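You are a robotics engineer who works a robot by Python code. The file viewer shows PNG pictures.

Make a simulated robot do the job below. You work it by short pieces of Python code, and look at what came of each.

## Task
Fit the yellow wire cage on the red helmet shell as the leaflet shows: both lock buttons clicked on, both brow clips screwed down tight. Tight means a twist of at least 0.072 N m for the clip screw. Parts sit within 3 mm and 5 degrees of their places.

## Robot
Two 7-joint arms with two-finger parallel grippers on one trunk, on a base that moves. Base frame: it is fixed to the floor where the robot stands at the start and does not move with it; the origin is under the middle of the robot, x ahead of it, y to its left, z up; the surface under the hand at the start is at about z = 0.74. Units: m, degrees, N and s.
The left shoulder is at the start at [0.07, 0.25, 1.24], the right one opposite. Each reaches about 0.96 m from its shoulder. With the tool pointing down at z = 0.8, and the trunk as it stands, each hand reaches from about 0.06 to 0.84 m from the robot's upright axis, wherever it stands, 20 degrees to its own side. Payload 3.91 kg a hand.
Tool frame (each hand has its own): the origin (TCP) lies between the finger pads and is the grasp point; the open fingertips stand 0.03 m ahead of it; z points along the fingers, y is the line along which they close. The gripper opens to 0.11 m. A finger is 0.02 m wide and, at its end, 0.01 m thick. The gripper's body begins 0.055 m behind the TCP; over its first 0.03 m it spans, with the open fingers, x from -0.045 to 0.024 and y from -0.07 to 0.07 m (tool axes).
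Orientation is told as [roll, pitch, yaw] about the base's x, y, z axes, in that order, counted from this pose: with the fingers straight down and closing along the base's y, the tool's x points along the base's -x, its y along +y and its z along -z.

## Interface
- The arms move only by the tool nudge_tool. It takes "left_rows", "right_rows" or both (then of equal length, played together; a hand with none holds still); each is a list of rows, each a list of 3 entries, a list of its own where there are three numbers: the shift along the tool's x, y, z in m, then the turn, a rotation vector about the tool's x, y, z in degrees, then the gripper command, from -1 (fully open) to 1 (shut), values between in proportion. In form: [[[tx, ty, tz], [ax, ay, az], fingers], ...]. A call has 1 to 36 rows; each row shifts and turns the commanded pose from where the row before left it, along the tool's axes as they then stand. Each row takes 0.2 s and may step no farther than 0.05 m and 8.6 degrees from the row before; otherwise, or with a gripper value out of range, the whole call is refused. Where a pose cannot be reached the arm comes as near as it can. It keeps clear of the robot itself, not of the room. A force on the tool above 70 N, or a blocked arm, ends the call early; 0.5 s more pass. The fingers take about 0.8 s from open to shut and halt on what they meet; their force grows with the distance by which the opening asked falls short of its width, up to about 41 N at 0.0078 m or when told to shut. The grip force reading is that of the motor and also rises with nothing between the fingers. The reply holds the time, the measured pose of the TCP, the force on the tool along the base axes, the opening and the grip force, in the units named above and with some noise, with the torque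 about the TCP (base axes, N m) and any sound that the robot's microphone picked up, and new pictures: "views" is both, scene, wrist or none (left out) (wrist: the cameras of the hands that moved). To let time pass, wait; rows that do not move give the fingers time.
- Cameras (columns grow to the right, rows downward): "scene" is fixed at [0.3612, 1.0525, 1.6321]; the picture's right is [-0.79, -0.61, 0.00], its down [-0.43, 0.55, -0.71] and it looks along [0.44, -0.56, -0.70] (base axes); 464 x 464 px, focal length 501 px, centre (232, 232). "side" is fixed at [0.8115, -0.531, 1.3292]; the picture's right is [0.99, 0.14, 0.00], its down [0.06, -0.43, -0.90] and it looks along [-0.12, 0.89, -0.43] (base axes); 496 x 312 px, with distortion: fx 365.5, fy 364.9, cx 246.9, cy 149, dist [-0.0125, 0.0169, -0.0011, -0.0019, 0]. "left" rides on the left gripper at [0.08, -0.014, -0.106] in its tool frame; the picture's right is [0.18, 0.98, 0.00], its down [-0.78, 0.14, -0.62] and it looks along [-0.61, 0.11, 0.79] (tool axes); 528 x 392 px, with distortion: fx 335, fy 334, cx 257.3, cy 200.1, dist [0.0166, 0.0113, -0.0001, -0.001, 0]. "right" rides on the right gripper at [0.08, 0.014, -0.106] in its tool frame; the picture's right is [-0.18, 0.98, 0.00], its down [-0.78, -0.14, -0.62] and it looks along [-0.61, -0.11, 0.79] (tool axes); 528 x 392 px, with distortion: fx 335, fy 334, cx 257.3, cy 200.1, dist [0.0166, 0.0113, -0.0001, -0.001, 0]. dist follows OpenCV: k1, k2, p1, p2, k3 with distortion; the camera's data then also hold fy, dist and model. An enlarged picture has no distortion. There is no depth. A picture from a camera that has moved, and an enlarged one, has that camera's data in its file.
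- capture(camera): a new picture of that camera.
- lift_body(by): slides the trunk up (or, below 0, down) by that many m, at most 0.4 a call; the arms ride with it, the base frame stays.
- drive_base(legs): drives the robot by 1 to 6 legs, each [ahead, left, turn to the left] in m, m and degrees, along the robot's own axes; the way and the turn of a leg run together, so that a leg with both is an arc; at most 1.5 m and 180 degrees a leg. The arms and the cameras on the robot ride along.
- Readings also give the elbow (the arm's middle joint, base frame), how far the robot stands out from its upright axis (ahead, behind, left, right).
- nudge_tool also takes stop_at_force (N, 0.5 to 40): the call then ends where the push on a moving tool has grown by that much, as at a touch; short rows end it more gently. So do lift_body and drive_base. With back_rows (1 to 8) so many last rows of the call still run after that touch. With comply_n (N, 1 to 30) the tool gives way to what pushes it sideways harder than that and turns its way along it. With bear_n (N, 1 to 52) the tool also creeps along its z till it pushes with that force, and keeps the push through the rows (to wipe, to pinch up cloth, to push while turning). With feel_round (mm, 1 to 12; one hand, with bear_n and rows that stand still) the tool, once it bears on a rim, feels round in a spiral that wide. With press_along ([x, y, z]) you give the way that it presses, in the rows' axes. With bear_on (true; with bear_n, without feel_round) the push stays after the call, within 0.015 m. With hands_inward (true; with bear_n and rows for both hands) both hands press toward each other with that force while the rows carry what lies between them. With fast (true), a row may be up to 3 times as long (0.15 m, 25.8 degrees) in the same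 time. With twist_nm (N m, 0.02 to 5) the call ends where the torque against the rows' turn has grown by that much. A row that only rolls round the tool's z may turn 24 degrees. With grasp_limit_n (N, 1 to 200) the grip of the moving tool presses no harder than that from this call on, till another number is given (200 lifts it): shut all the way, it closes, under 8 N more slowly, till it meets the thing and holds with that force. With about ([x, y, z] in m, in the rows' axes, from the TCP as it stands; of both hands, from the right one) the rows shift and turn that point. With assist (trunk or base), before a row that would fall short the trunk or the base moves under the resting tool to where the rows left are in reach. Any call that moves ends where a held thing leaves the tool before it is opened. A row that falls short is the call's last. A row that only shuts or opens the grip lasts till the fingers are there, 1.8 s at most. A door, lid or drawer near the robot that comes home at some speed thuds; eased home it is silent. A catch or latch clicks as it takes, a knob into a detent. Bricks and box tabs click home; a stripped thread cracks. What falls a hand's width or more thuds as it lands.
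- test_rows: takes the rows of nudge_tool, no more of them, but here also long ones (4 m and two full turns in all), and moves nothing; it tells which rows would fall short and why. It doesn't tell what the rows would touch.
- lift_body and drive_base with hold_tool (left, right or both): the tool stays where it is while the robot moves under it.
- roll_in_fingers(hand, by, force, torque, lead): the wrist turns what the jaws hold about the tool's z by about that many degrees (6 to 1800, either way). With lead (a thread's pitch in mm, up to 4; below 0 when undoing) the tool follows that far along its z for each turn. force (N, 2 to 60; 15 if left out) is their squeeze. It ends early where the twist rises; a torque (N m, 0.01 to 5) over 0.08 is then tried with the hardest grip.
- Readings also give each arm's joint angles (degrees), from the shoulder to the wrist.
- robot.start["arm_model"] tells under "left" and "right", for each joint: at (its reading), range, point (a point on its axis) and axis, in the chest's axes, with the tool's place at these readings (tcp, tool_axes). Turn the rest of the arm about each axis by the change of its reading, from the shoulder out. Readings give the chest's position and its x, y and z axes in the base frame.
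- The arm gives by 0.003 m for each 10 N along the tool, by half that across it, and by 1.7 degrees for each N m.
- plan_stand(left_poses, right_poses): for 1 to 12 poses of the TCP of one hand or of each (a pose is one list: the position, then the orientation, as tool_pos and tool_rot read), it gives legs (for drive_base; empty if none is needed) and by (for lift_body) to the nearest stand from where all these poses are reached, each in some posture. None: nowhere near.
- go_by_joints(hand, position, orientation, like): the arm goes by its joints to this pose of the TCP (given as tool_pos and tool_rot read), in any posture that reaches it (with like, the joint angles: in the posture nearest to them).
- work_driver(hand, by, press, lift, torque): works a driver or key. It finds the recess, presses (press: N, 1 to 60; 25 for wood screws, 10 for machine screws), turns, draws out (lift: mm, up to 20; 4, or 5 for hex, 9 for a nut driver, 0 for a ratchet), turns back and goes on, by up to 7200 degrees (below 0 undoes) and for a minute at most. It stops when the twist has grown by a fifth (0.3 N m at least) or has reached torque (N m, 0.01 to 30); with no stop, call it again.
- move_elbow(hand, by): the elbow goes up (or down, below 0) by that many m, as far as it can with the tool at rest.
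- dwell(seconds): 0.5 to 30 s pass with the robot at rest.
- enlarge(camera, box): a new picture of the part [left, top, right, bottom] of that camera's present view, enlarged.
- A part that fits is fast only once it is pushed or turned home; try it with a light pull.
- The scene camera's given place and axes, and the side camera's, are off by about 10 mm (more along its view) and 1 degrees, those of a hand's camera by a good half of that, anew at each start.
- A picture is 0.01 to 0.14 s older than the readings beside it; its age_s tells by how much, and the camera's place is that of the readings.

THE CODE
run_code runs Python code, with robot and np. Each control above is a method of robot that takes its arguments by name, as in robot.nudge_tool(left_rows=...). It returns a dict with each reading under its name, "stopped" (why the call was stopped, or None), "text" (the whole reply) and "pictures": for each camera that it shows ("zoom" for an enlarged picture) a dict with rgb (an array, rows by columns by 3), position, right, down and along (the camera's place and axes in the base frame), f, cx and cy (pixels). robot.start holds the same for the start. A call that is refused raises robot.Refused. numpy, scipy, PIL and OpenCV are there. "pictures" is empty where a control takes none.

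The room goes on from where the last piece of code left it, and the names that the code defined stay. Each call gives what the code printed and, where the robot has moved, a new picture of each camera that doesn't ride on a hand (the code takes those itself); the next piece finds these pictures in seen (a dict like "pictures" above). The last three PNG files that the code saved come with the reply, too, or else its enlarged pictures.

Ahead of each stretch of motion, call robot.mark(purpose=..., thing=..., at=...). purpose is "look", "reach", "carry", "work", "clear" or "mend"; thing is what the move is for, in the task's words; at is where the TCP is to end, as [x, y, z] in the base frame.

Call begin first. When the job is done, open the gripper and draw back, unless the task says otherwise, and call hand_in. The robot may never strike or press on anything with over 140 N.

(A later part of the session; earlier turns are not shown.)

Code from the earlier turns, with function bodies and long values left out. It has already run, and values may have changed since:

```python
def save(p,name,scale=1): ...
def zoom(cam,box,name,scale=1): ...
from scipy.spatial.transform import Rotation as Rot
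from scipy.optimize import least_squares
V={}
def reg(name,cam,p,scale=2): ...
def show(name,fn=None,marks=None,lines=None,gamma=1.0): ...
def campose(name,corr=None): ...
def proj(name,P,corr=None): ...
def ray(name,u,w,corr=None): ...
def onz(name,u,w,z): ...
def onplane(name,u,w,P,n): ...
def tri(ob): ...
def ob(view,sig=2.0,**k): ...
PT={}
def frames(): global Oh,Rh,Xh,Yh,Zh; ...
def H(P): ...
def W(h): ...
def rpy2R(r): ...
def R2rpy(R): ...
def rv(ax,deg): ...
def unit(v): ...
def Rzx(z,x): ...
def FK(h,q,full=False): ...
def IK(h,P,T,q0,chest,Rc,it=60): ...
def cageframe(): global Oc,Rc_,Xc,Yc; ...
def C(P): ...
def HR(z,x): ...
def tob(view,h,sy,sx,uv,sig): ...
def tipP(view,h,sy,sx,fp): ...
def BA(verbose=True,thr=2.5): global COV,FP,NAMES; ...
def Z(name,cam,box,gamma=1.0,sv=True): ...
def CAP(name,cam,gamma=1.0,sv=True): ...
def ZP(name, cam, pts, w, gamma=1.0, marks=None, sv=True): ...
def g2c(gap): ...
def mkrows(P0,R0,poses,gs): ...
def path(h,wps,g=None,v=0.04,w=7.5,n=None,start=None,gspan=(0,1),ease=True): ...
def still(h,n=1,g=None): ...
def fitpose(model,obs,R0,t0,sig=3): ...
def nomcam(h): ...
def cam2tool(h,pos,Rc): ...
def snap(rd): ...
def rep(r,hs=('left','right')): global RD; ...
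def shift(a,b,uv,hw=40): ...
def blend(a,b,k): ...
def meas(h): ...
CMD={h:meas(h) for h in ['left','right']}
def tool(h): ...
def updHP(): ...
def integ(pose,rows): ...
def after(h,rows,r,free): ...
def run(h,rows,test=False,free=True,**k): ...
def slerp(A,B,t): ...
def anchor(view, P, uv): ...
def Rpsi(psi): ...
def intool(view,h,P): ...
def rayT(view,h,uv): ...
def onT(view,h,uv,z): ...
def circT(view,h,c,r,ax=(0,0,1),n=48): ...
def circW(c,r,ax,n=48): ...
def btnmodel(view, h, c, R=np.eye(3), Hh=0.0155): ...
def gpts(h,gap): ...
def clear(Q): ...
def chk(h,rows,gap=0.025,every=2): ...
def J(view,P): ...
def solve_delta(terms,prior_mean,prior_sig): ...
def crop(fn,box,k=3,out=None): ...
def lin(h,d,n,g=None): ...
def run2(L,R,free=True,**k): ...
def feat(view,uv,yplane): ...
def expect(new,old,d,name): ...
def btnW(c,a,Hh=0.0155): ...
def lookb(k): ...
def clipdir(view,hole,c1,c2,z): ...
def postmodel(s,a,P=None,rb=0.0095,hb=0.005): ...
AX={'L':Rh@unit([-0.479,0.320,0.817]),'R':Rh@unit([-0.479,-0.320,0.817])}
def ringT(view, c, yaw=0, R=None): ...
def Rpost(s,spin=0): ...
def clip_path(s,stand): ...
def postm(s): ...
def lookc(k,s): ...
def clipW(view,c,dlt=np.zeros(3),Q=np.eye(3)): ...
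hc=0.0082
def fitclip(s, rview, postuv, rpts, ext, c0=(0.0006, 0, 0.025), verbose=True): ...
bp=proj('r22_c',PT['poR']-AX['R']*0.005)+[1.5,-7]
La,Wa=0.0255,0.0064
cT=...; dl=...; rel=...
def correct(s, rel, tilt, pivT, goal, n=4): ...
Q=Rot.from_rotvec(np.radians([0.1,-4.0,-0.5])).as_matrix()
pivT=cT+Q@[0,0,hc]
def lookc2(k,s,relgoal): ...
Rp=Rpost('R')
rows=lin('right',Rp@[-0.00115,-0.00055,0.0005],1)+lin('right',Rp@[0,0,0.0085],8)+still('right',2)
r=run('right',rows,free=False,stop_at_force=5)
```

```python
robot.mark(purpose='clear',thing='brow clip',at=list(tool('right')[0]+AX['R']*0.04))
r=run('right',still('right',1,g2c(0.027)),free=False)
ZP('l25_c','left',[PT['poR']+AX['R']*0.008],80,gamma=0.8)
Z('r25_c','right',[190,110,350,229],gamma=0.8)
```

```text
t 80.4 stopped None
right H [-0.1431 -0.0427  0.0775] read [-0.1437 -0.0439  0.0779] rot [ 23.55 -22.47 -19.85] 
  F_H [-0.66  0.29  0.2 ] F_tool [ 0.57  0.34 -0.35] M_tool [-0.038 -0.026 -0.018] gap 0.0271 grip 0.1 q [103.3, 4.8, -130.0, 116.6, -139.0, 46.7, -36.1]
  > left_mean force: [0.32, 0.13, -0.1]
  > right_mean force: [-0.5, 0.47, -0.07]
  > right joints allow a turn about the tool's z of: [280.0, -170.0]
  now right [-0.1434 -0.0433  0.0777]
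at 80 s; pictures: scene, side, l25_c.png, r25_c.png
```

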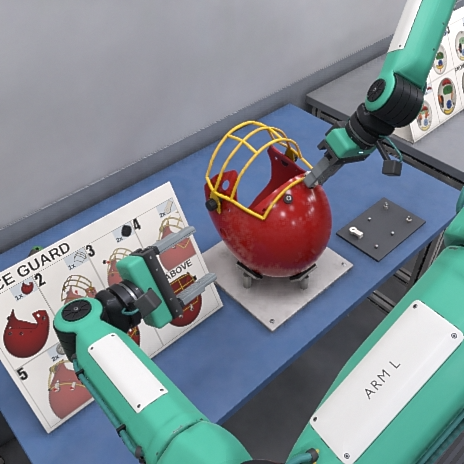

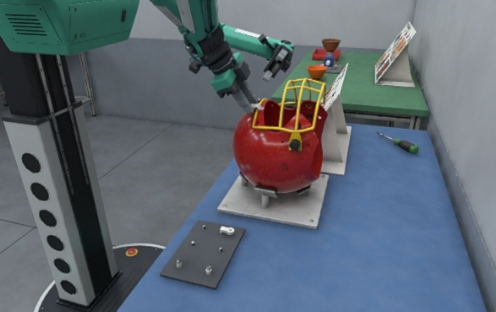

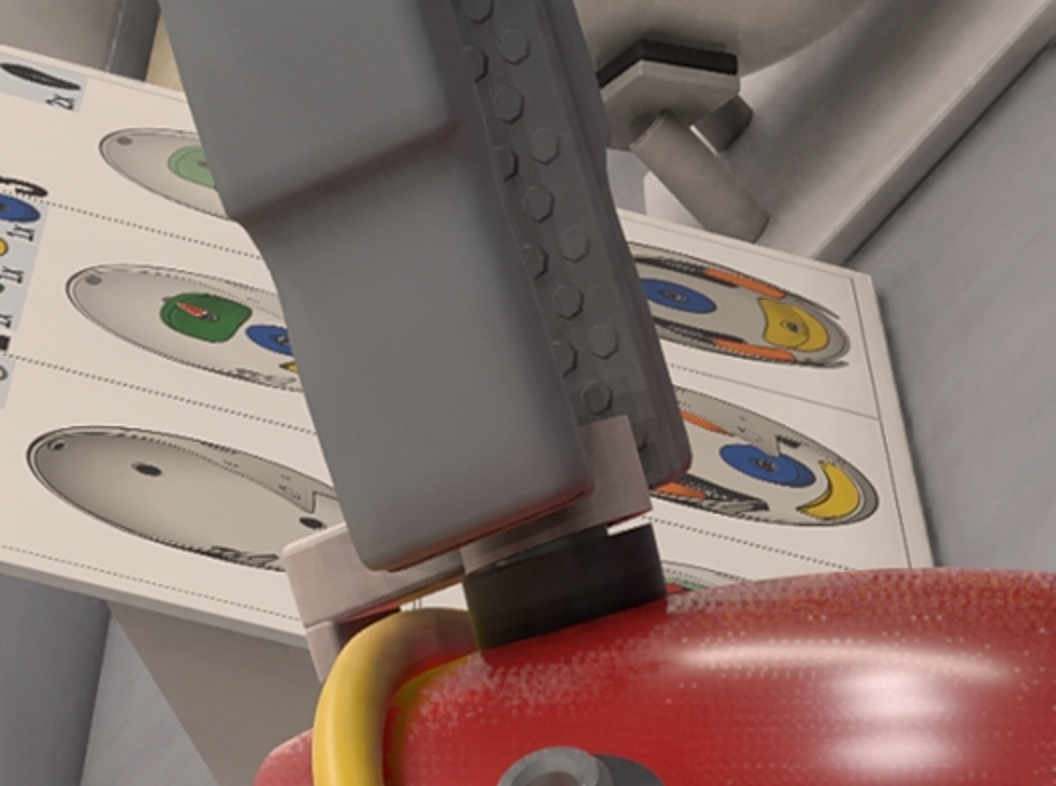

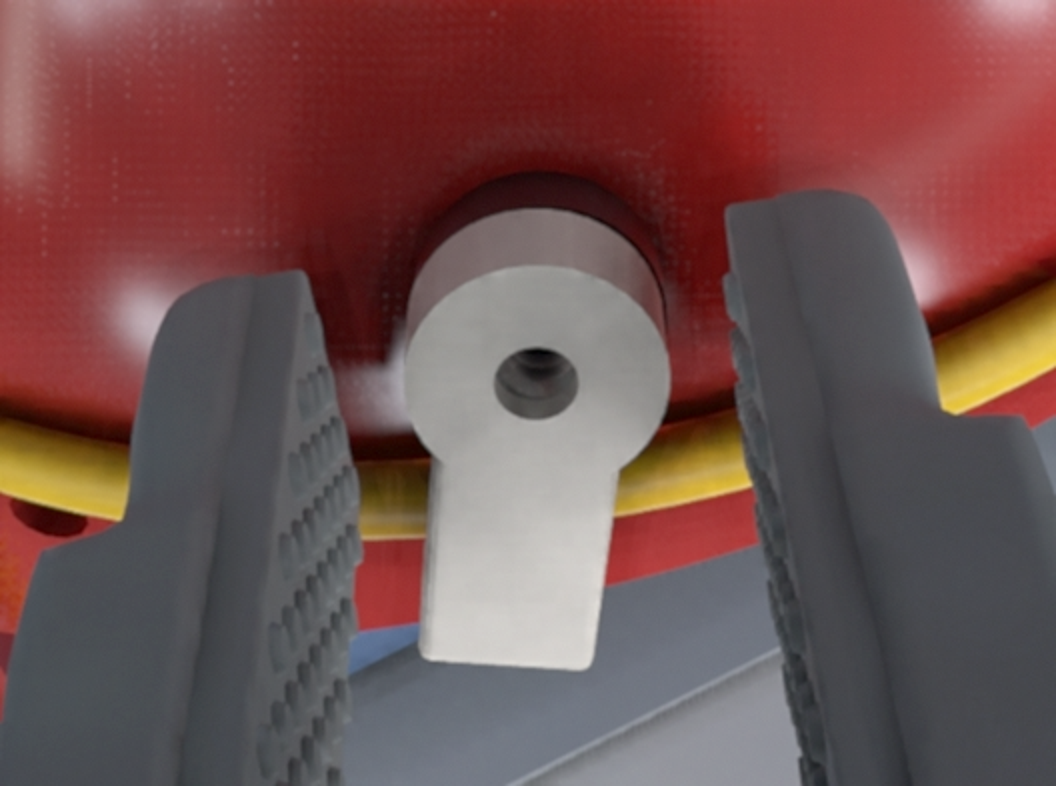

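```python
robot.mark(purpose='mend',thing='brow clip',at=list(tool('right')[0]))
r=run('right',still('right',1,1.0),free=False)
ZP('l26_c','left',[PT['poR']+AX['R']*0.008],80,gamma=0.8)
Z('r26_c','right',[190,110,350,229],gamma=0.8)
ZP('sd26_c','side',[PT['poR']+AX['R']*0.008],56,gamma=0.8)
```

```text
t 81.0 stopped None
right H [-0.1433 -0.0423  0.0771] read [-0.1438 -0.0434  0.0775] rot [ 23.51 -22.42 -19.79] 
  F_H [-1.56 -0.38  0.9 ] F_tool [ 1.02 -0.03 -1.53] M_tool [-0.059  0.005  0.017] gap 0.0169 grip 41.2 q [103.2, 4.8, -130.0, 116.5, -138.9, 46.6, -36.2]
  > left_mean force: [-0.06, 0.01, 0.03]
  > right_mean force: [-0.42, 0.02, 0.58]
  > right joints allow a turn about the tool's z of: [280.0, -170.0]
  now right [-0.1436 -0.0428  0.0773]
at 81 s; pictures: scene, side, l26_c.png, r26_c.png, sd26_c.png
```

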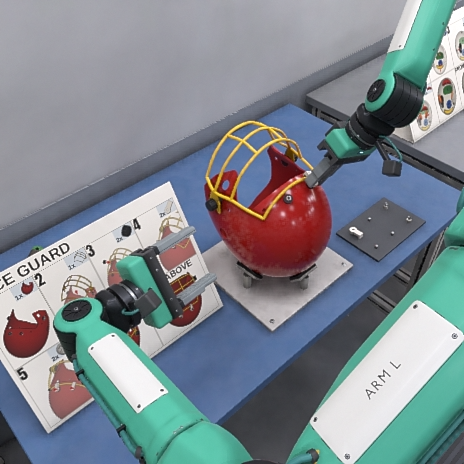

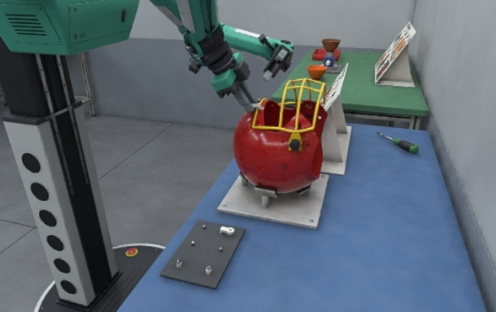

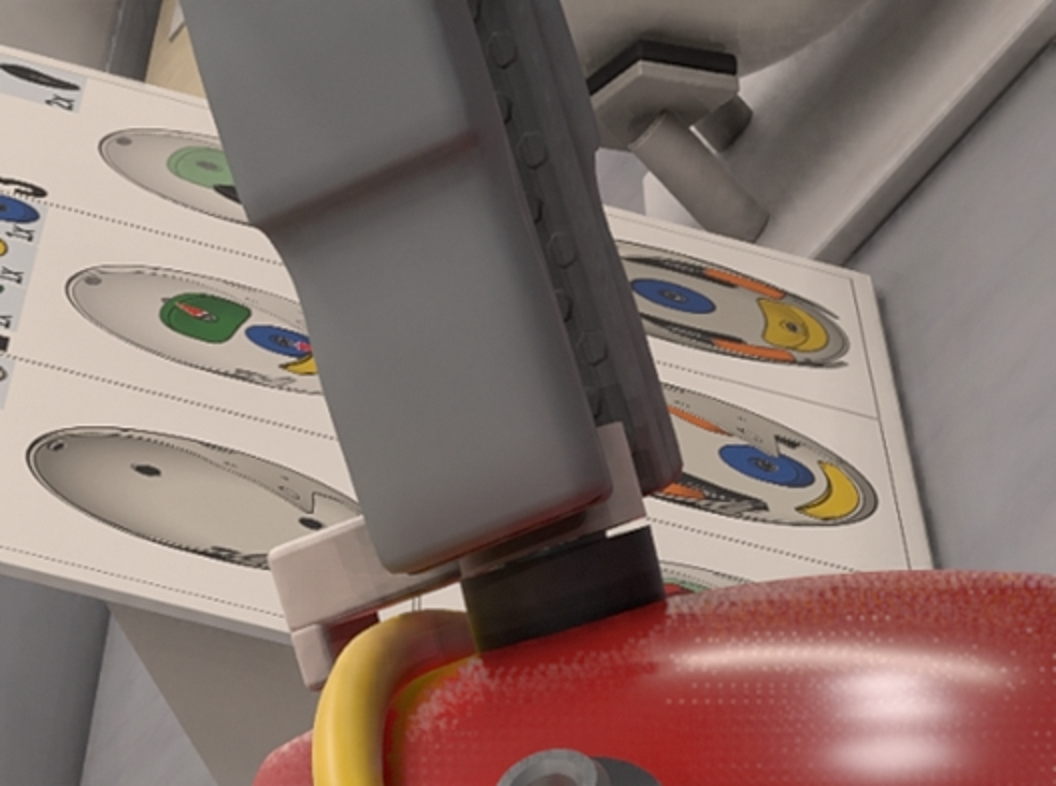

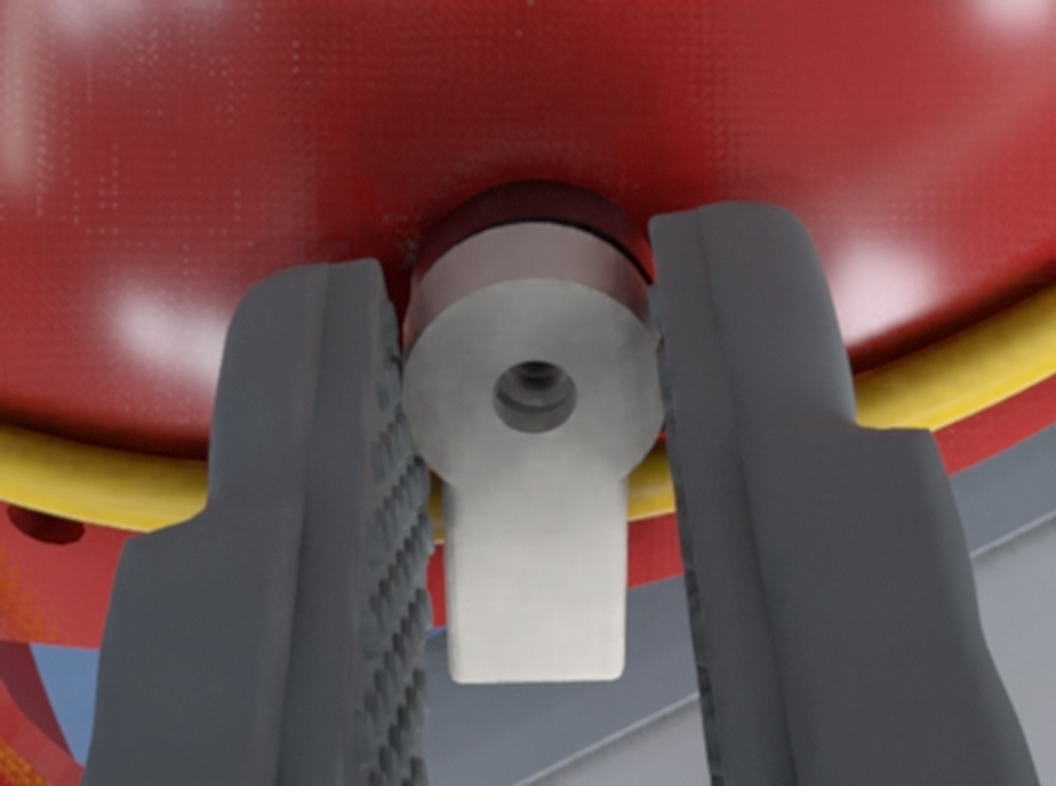

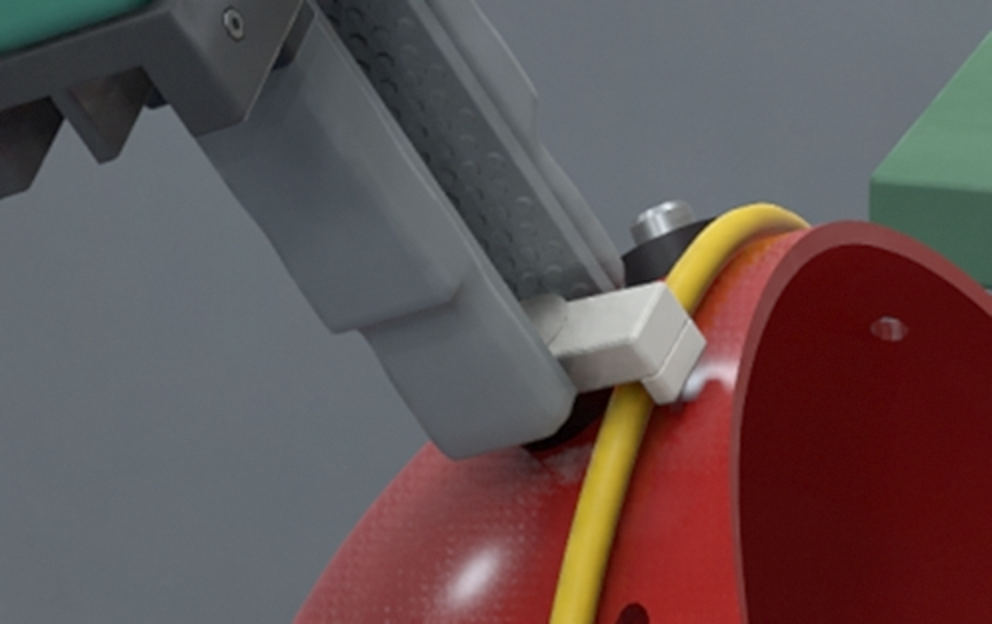

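```python
def yawT(view,hole,c1,c2,z=0.025,pitch=0):
    h=onT(view,'right',hole,z);z2=z+0.0255*np.sin(np.radians(pitch));a=onT(view,'right',c1,z2);b=onT(view,'right',c2,z2);m=(a+b)/2-h
    y=np.degrees(np.arctan2(-m[1],-m[0]));print(view,'hole',h*1000,'len',np.linalg.norm(m)*1000,'yaw in tool',y,'by end edge',np.degrees(np.arctan2(-(b-a)[0],(b-a)[1])));return h,y
yawT('r21_c',(535,391),(504,694),(674,668),0.0254,-4);yawT('r25_c',(537,384),(420,660),(593,671),0.025,0.5)
h,yw=yawT('r26_c',(535,396),(450,685),(625,681),0.0252,-1.5)
p,R=tool('right');Rp=Rpost('R');cur=np.degrees(Rot.from_matrix(Rp.T@R).as_rotvec());print('tool rel post axes',cur)
robot.mark(purpose='work',thing='brow clip',at=list(p))
pivT=h+[0,0,hc]
rows=correct('R',np.zeros(3),np.array([0,2.0,cur[2]+yw]),pivT,[0.0002,0,0],n=3)
r=run('right',rows,free=False)
r=run('right',still('right',8),bear_n=15)
ZP('l27_c','left',[PT['poR']+AX['R']*0.008],80,gamma=0.8)
Z('r27_c','right',[190,110,350,229],gamma=0.8)
```

```text
r21_c hole [ 0.2673  0.0329 25.4   ] len 24.80564619444089 yaw in tool -0.7518820523294738 by end edge -1.8748254261849395
r25_c hole [ 1.0535  0.2764 25.    ] len 25.050201813588853 yaw in tool 13.575793816264191 by end edge 14.199412722956884
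r26_c hole [-0.0049 -0.0124 25.2   ] len 25.042290477871056 yaw in tool 8.036049113531936 by end edge 7.773564873235077
tool rel post axes [-0.122   4.2374  0.2678]
t 82.0 stopped None
right H [-0.1428 -0.044   0.0779] read [-0.1443 -0.043   0.0777] rot [ 19.93 -27.63 -12.  ] 
  F_H [-0.59  1.62  0.5 ] F_tool [ 0.34  1.76 -0.15] M_tool [-0.048  0.005  0.017] gap 0.0169 grip 40.4 q [102.9, 4.3, -130.0, 117.2, -141.0, 49.3, -42.5]
  > right joints allow a turn about the tool's z of: [290.0, -160.0]
  now right [-0.1436 -0.0435  0.0778]
t 83.8 stopped None
right H [-0.1439 -0.0415  0.0757] read [-0.1439 -0.0432  0.0771] rot [ 19.74 -27.57 -11.96] 
  F_H [-6.82 -5.07 12.8 ] F_tool [ -0.03  -0.11 -15.36] M_tool [0.07  0.002 0.022] gap 0.0169 grip 40.8 q [102.8, 4.0, -130.0, 116.6, -140.7, 49.2, -42.9]
  > left_mean force: [-0.03, 0.11, 0.18]
  > right_mean force: [-6.01, -2.98, 11.64]
  > right joints allow a turn about the tool's z of: [290.0, -160.0]
  now right [-0.1439 -0.0424  0.0764]
at 84 s; pictures: scene, side, l27_c.png, r27_c.png
```

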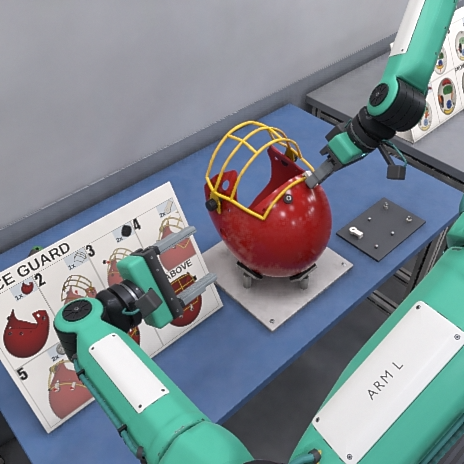

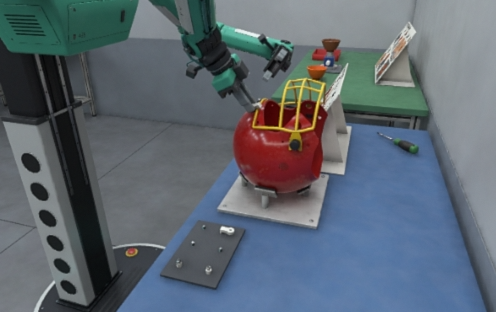

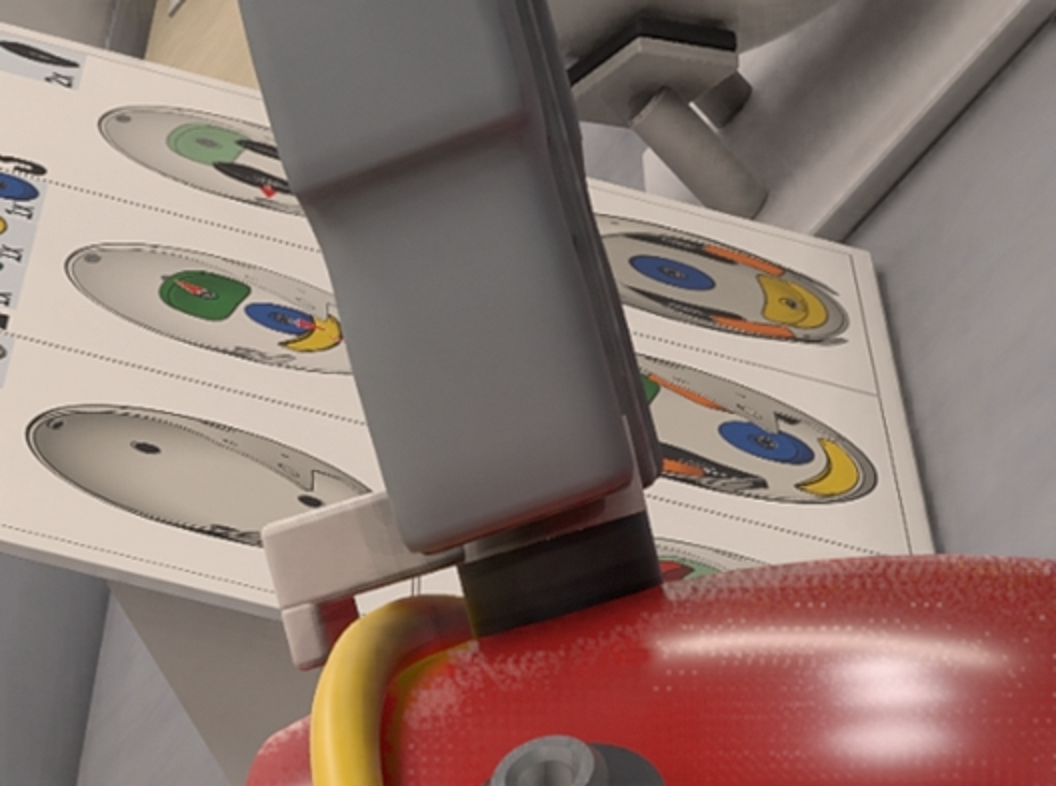

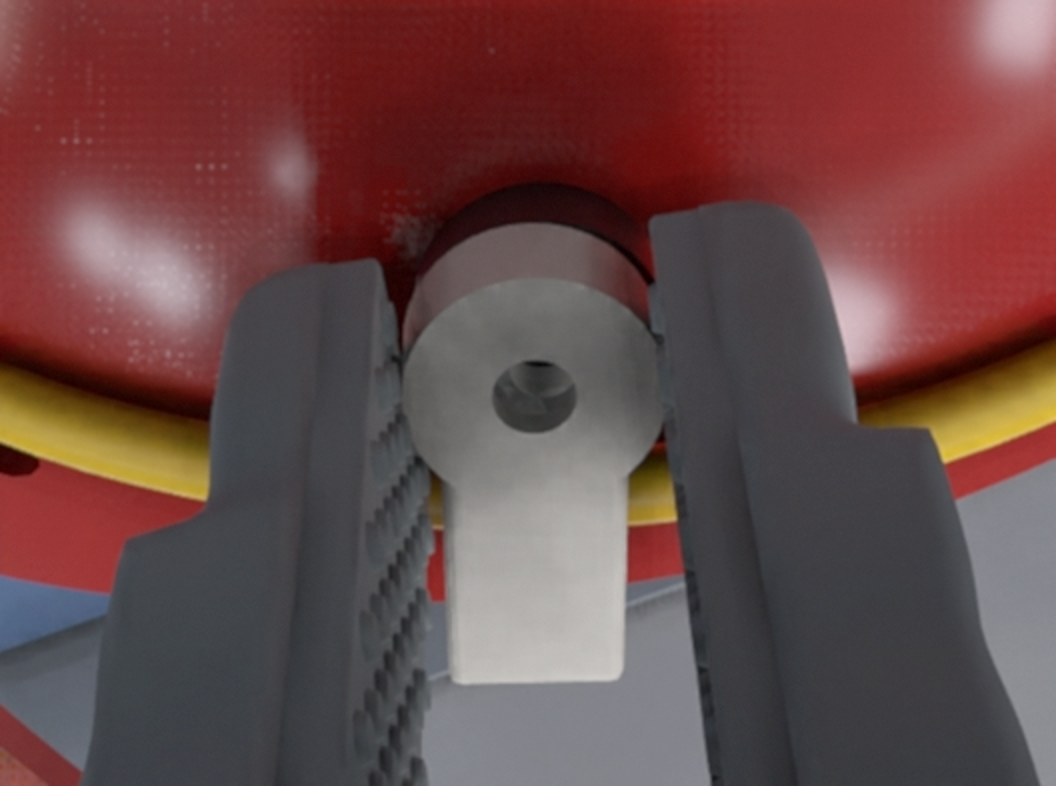

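```python
r=run('right',lin('right',AX['R']*0.003,3)+still('right',3),free=False)
print('F in post axes',Rp.T@np.array(r['right_mean force']) if 'right_mean force' in r else r.keys())
Z('l28_c','left',[225,10,305,69],gamma=0.8)
```

```text
t 85.1 stopped None
right H [-0.1438 -0.0417  0.0757] read [-0.1439 -0.0434  0.0771] rot [ 19.84 -27.54 -11.95] 
  F_H [-4.22 -0.85  6.9 ] F_tool [ 0.52  1.8  -7.91] M_tool [0.028 0.003 0.009] gap 0.0169 grip 40.5 q [102.7, 4.2, -130.0, 116.9, -141.0, 49.3, -42.8]
  > left_mean force: [-0.04, -0.11, -0.06]
  > right_mean force: [-3.92, -0.4, 7.51]
  > right joints allow a turn about the tool's z of: [290.0, -160.0]
  now right [-0.1439 -0.0426  0.0764]
F in post axes [-0.2136  1.7326 -8.2993]
at 85 s; pictures: scene, side, l28_c.png
```

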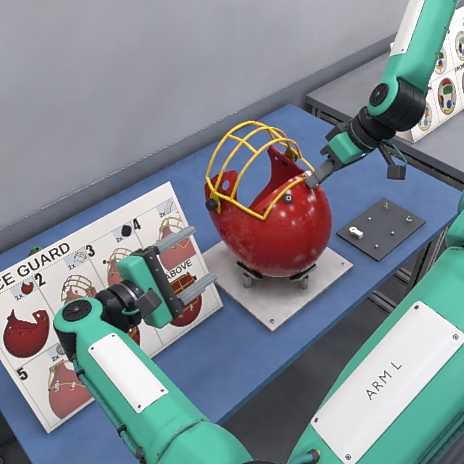

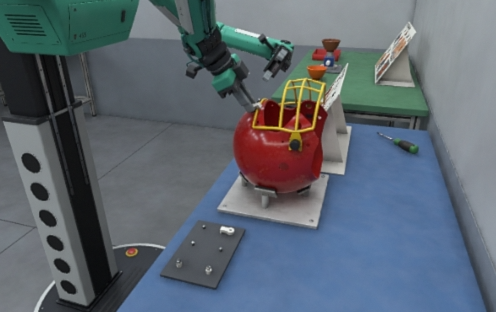

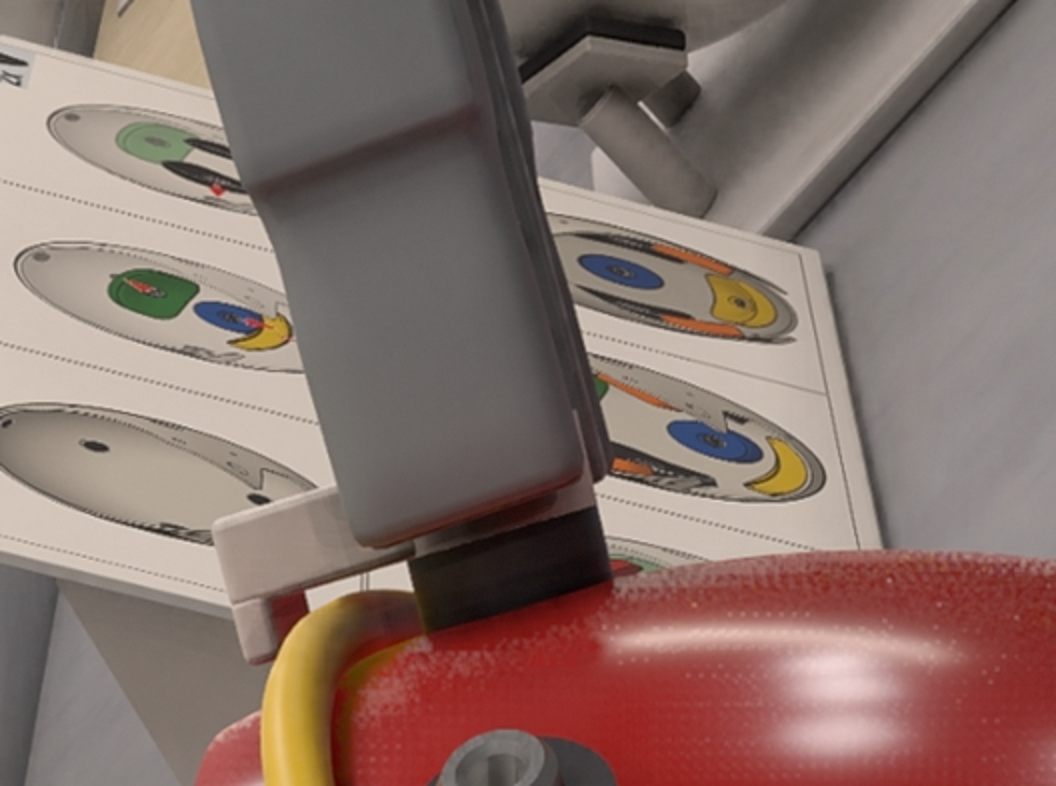

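```python
r=run('right',lin('right',AX['R']*0.005+Rp[:,1]*0.0003,4)+still('right',3),free=False)
print('F in post axes',Rp.T@np.array(r['right_mean force']))
Z('l29_c','left',[225,10,305,69],gamma=0.8)
```

```text
t 86.6 stopped None
right H [-0.1423 -0.0435  0.0779] read [-0.145  -0.0428  0.0781] rot [ 19.88 -27.53 -11.92] 
  F_H [-0.02  0.1   0.  ] F_tool [0.02 0.1  0.02] M_tool [-0.004  0.035 -0.009] gap 0.0169 grip 40.4 q [102.9, 4.4, -129.8, 117.3, -140.9, 49.5, -42.7]
  > left_mean force: [-0.59, -0.25, -0.08]
  > right_mean force: [0.21, 0.46, 0.48]
  > right joints allow a turn about the tool's z of: [290.0, -160.0]
  now right [-0.1436 -0.0432  0.078 ]
F in post axes [-0.2393  0.631  -0.1751]
at 87 s; pictures: scene, side, l29_c.png
```

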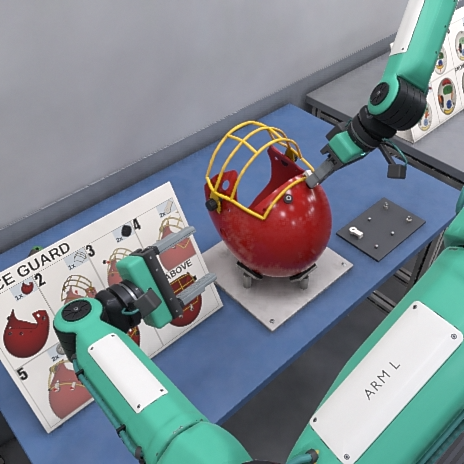

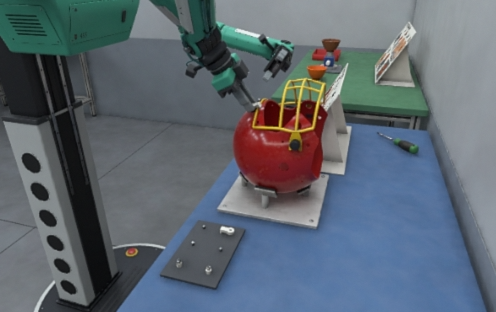

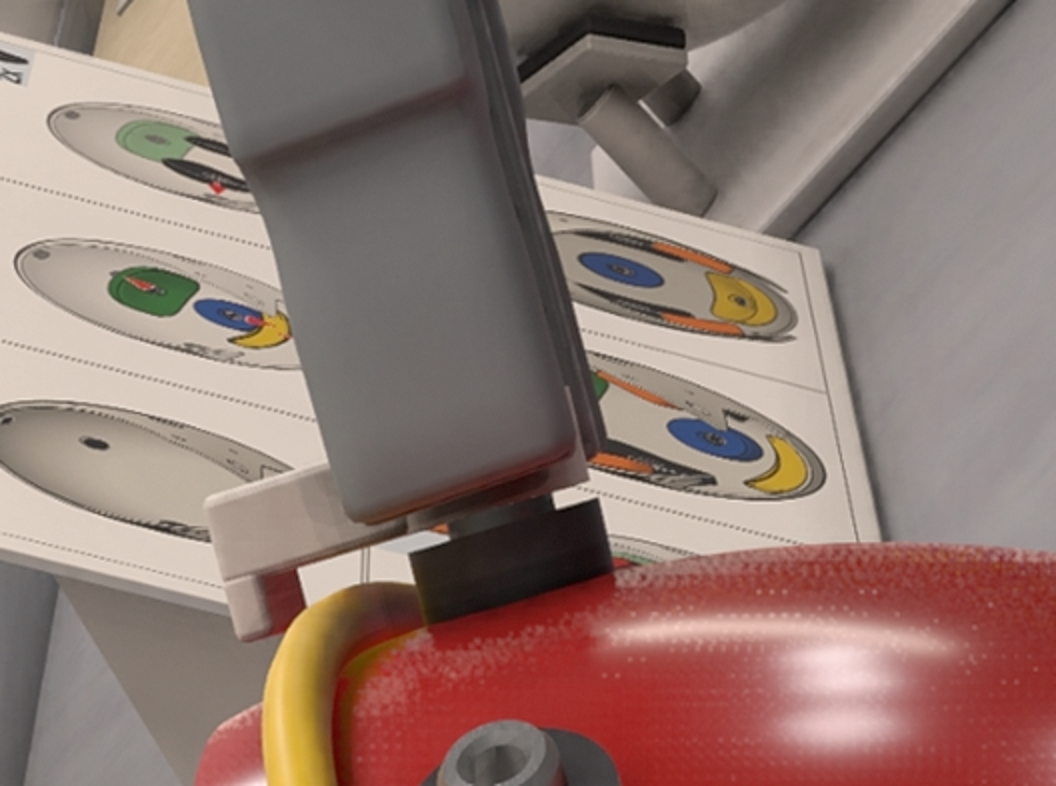

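```python
r=run('right',lin('right',-AX['R']*0.002+Rp[:,1]*0.0002+Rp[:,0]*0.0002,3)+still('right',2),free=False)
print('F in post axes',Rp.T@np.array(r['right_mean force']))
Z('l30_c','left',[225,10,305,69],gamma=0.8)
r=run('right',still('right',3),free=False,grasp_limit_n=2)
print('F in post axes',Rp.T@np.array(r['right_mean force']))
Z('l31_c','left',[225,10,305,69],gamma=0.8);Z('r31_c','right',[190,110,350,229],gamma=0.8)
```

```text
t 87.7 stopped None
right H [-0.1433 -0.0422  0.0768] read [-0.1447 -0.0414  0.0775] rot [ 19.69 -27.6  -11.96] 
  F_H [-0.3  -0.05  0.2 ] F_tool [ 0.17  0.05 -0.32] M_tool [ 0.021  0.018 -0.005] gap 0.0169 grip 41.3 q [102.8, 4.1, -129.8, 116.9, -140.7, 49.5, -42.8]
  > left_mean force: [-0.25, 0.23, 0.14]
  > right_mean force: [-0.62, -0.46, 0.58]
  > right joints allow a turn about the tool's z of: [290.0, -160.0]
  now right [-0.144  -0.0418  0.0772]
F in post axes [ 0.1081 -0.3113 -0.9076]
t 88.7 stopped None
right H [-0.1433 -0.0423  0.0768] read [-0.1446 -0.0414  0.0774] rot [ 19.7  -27.65 -11.99] 
  F_H [-0.57 -0.81  0.4 ] F_tool [ 0.29 -0.58 -0.85] M_tool [ 0.007  0.027 -0.03 ] gap 0.0178 grip 5.6 q [102.7, 4.1, -129.8, 116.9, -140.8, 49.6, -42.7]
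  > left_mean force: [0.16, 0.21, 0.07]
  > right_mean force: [-0.51, -0.23, 0.31]
  > right joints allow a turn about the tool's z of: [290.0, -160.0]
  now right [-0.144  -0.0418  0.0771]
F in post axes [ 0.2118 -0.181  -0.5757]
at 89 s; pictures: scene, side, l30_c.png, l31_c.png, r31_c.png
```

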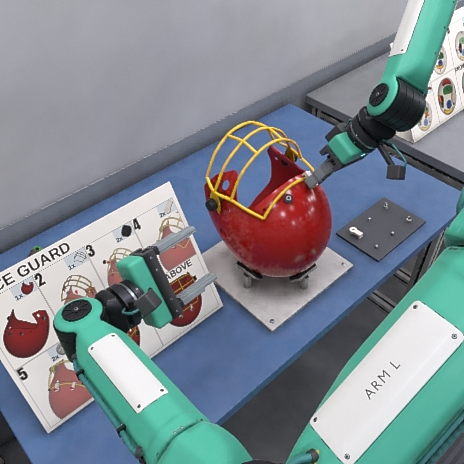

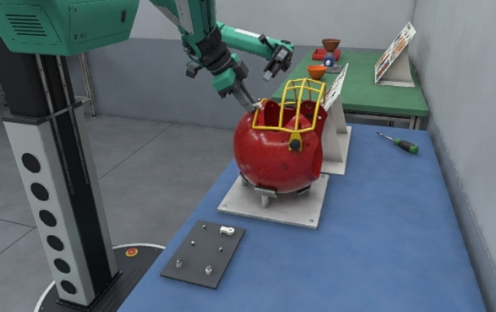

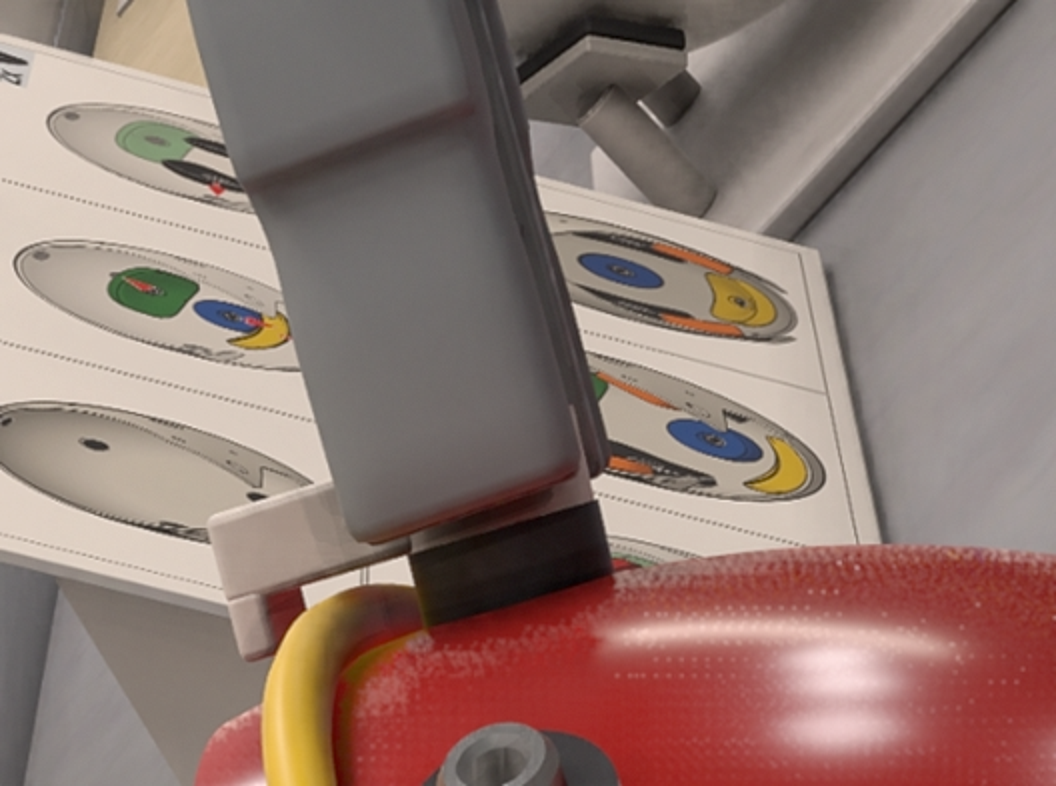

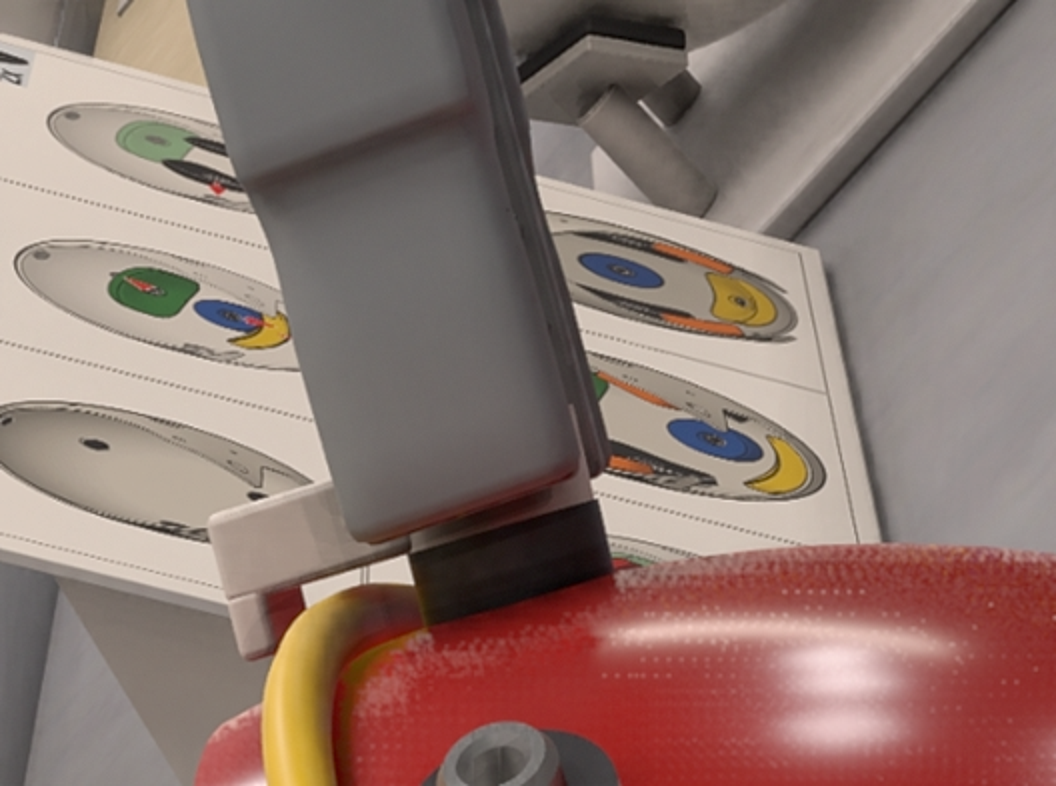

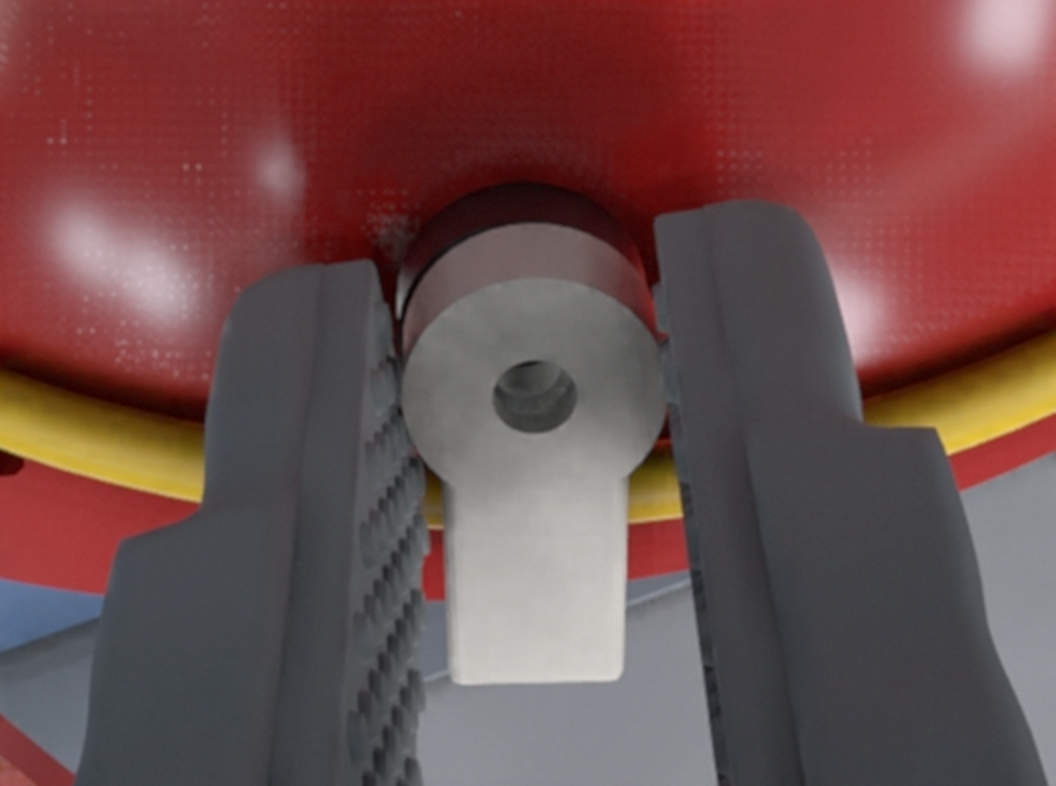

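```python
r=run('right',lin('right',Rp@[0.0009,-0.0009,0],2)+still('right',2),free=False)
print('F in post axes',Rp.T@np.array(r['right_mean force']))
Z('r32_c','right',[190,110,350,229],gamma=0.8)
robot.mark(purpose='clear',thing='brow clip',at=list(tool('right')[0]+AX['R']*0.04))
r=run('right',still('right',1,g2c(0.024))+still('right',2,g2c(0.024)),free=False)
Z('l33_c','left',[225,10,305,69],gamma=0.8);Z('r33_c','right',[190,110,350,229],gamma=0.8)
```

```text
t 89.6 stopped None
right H [-0.144  -0.0418  0.0765] read [-0.1447 -0.0413  0.077 ] rot [ 19.83 -27.64 -12.03] 
  F_H [-0.85 -0.35  1.1 ] F_tool [ 0.23  0.1  -1.41] M_tool [ 0.02  -0.03  -0.022] gap 0.0178 grip 5.3 q [102.6, 4.2, -129.8, 117.1, -141.1, 49.7, -42.6]
  > left_mean force: [-0.11, 0.1, 0.04]
  > right_mean force: [-0.27, -0.37, 1.17]
  > right joints allow a turn about the tool's z of: [290.0, -160.0]
  now right [-0.1444 -0.0416  0.0768]
F in post axes [-0.4175  0.0435 -1.1843]
t 90.8 stopped None
right H [-0.1432 -0.0431  0.0766] read [-0.1444 -0.0417  0.0768] rot [ 19.68 -27.48 -11.94] 
  F_H [ 0.21 -1.18  1.2 ] F_tool [-0.77 -0.79 -1.29] M_tool [ 0.002 -0.007 -0.016] gap 0.0243 grip 0.1 q [102.7, 4.2, -129.9, 117.0, -140.8, 49.6, -42.8]
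  > left_mean force: [0.12, 0.33, -0.04]
  > right_mean force: [-0.2, -0.1, 0.09]
  > right joints allow a turn about the tool's z of: [290.0, -160.0]
  now right [-0.1438 -0.0424  0.0767]
at 91 s; pictures: scene, side, r32_c.png, l33_c.png, r33_c.png
```

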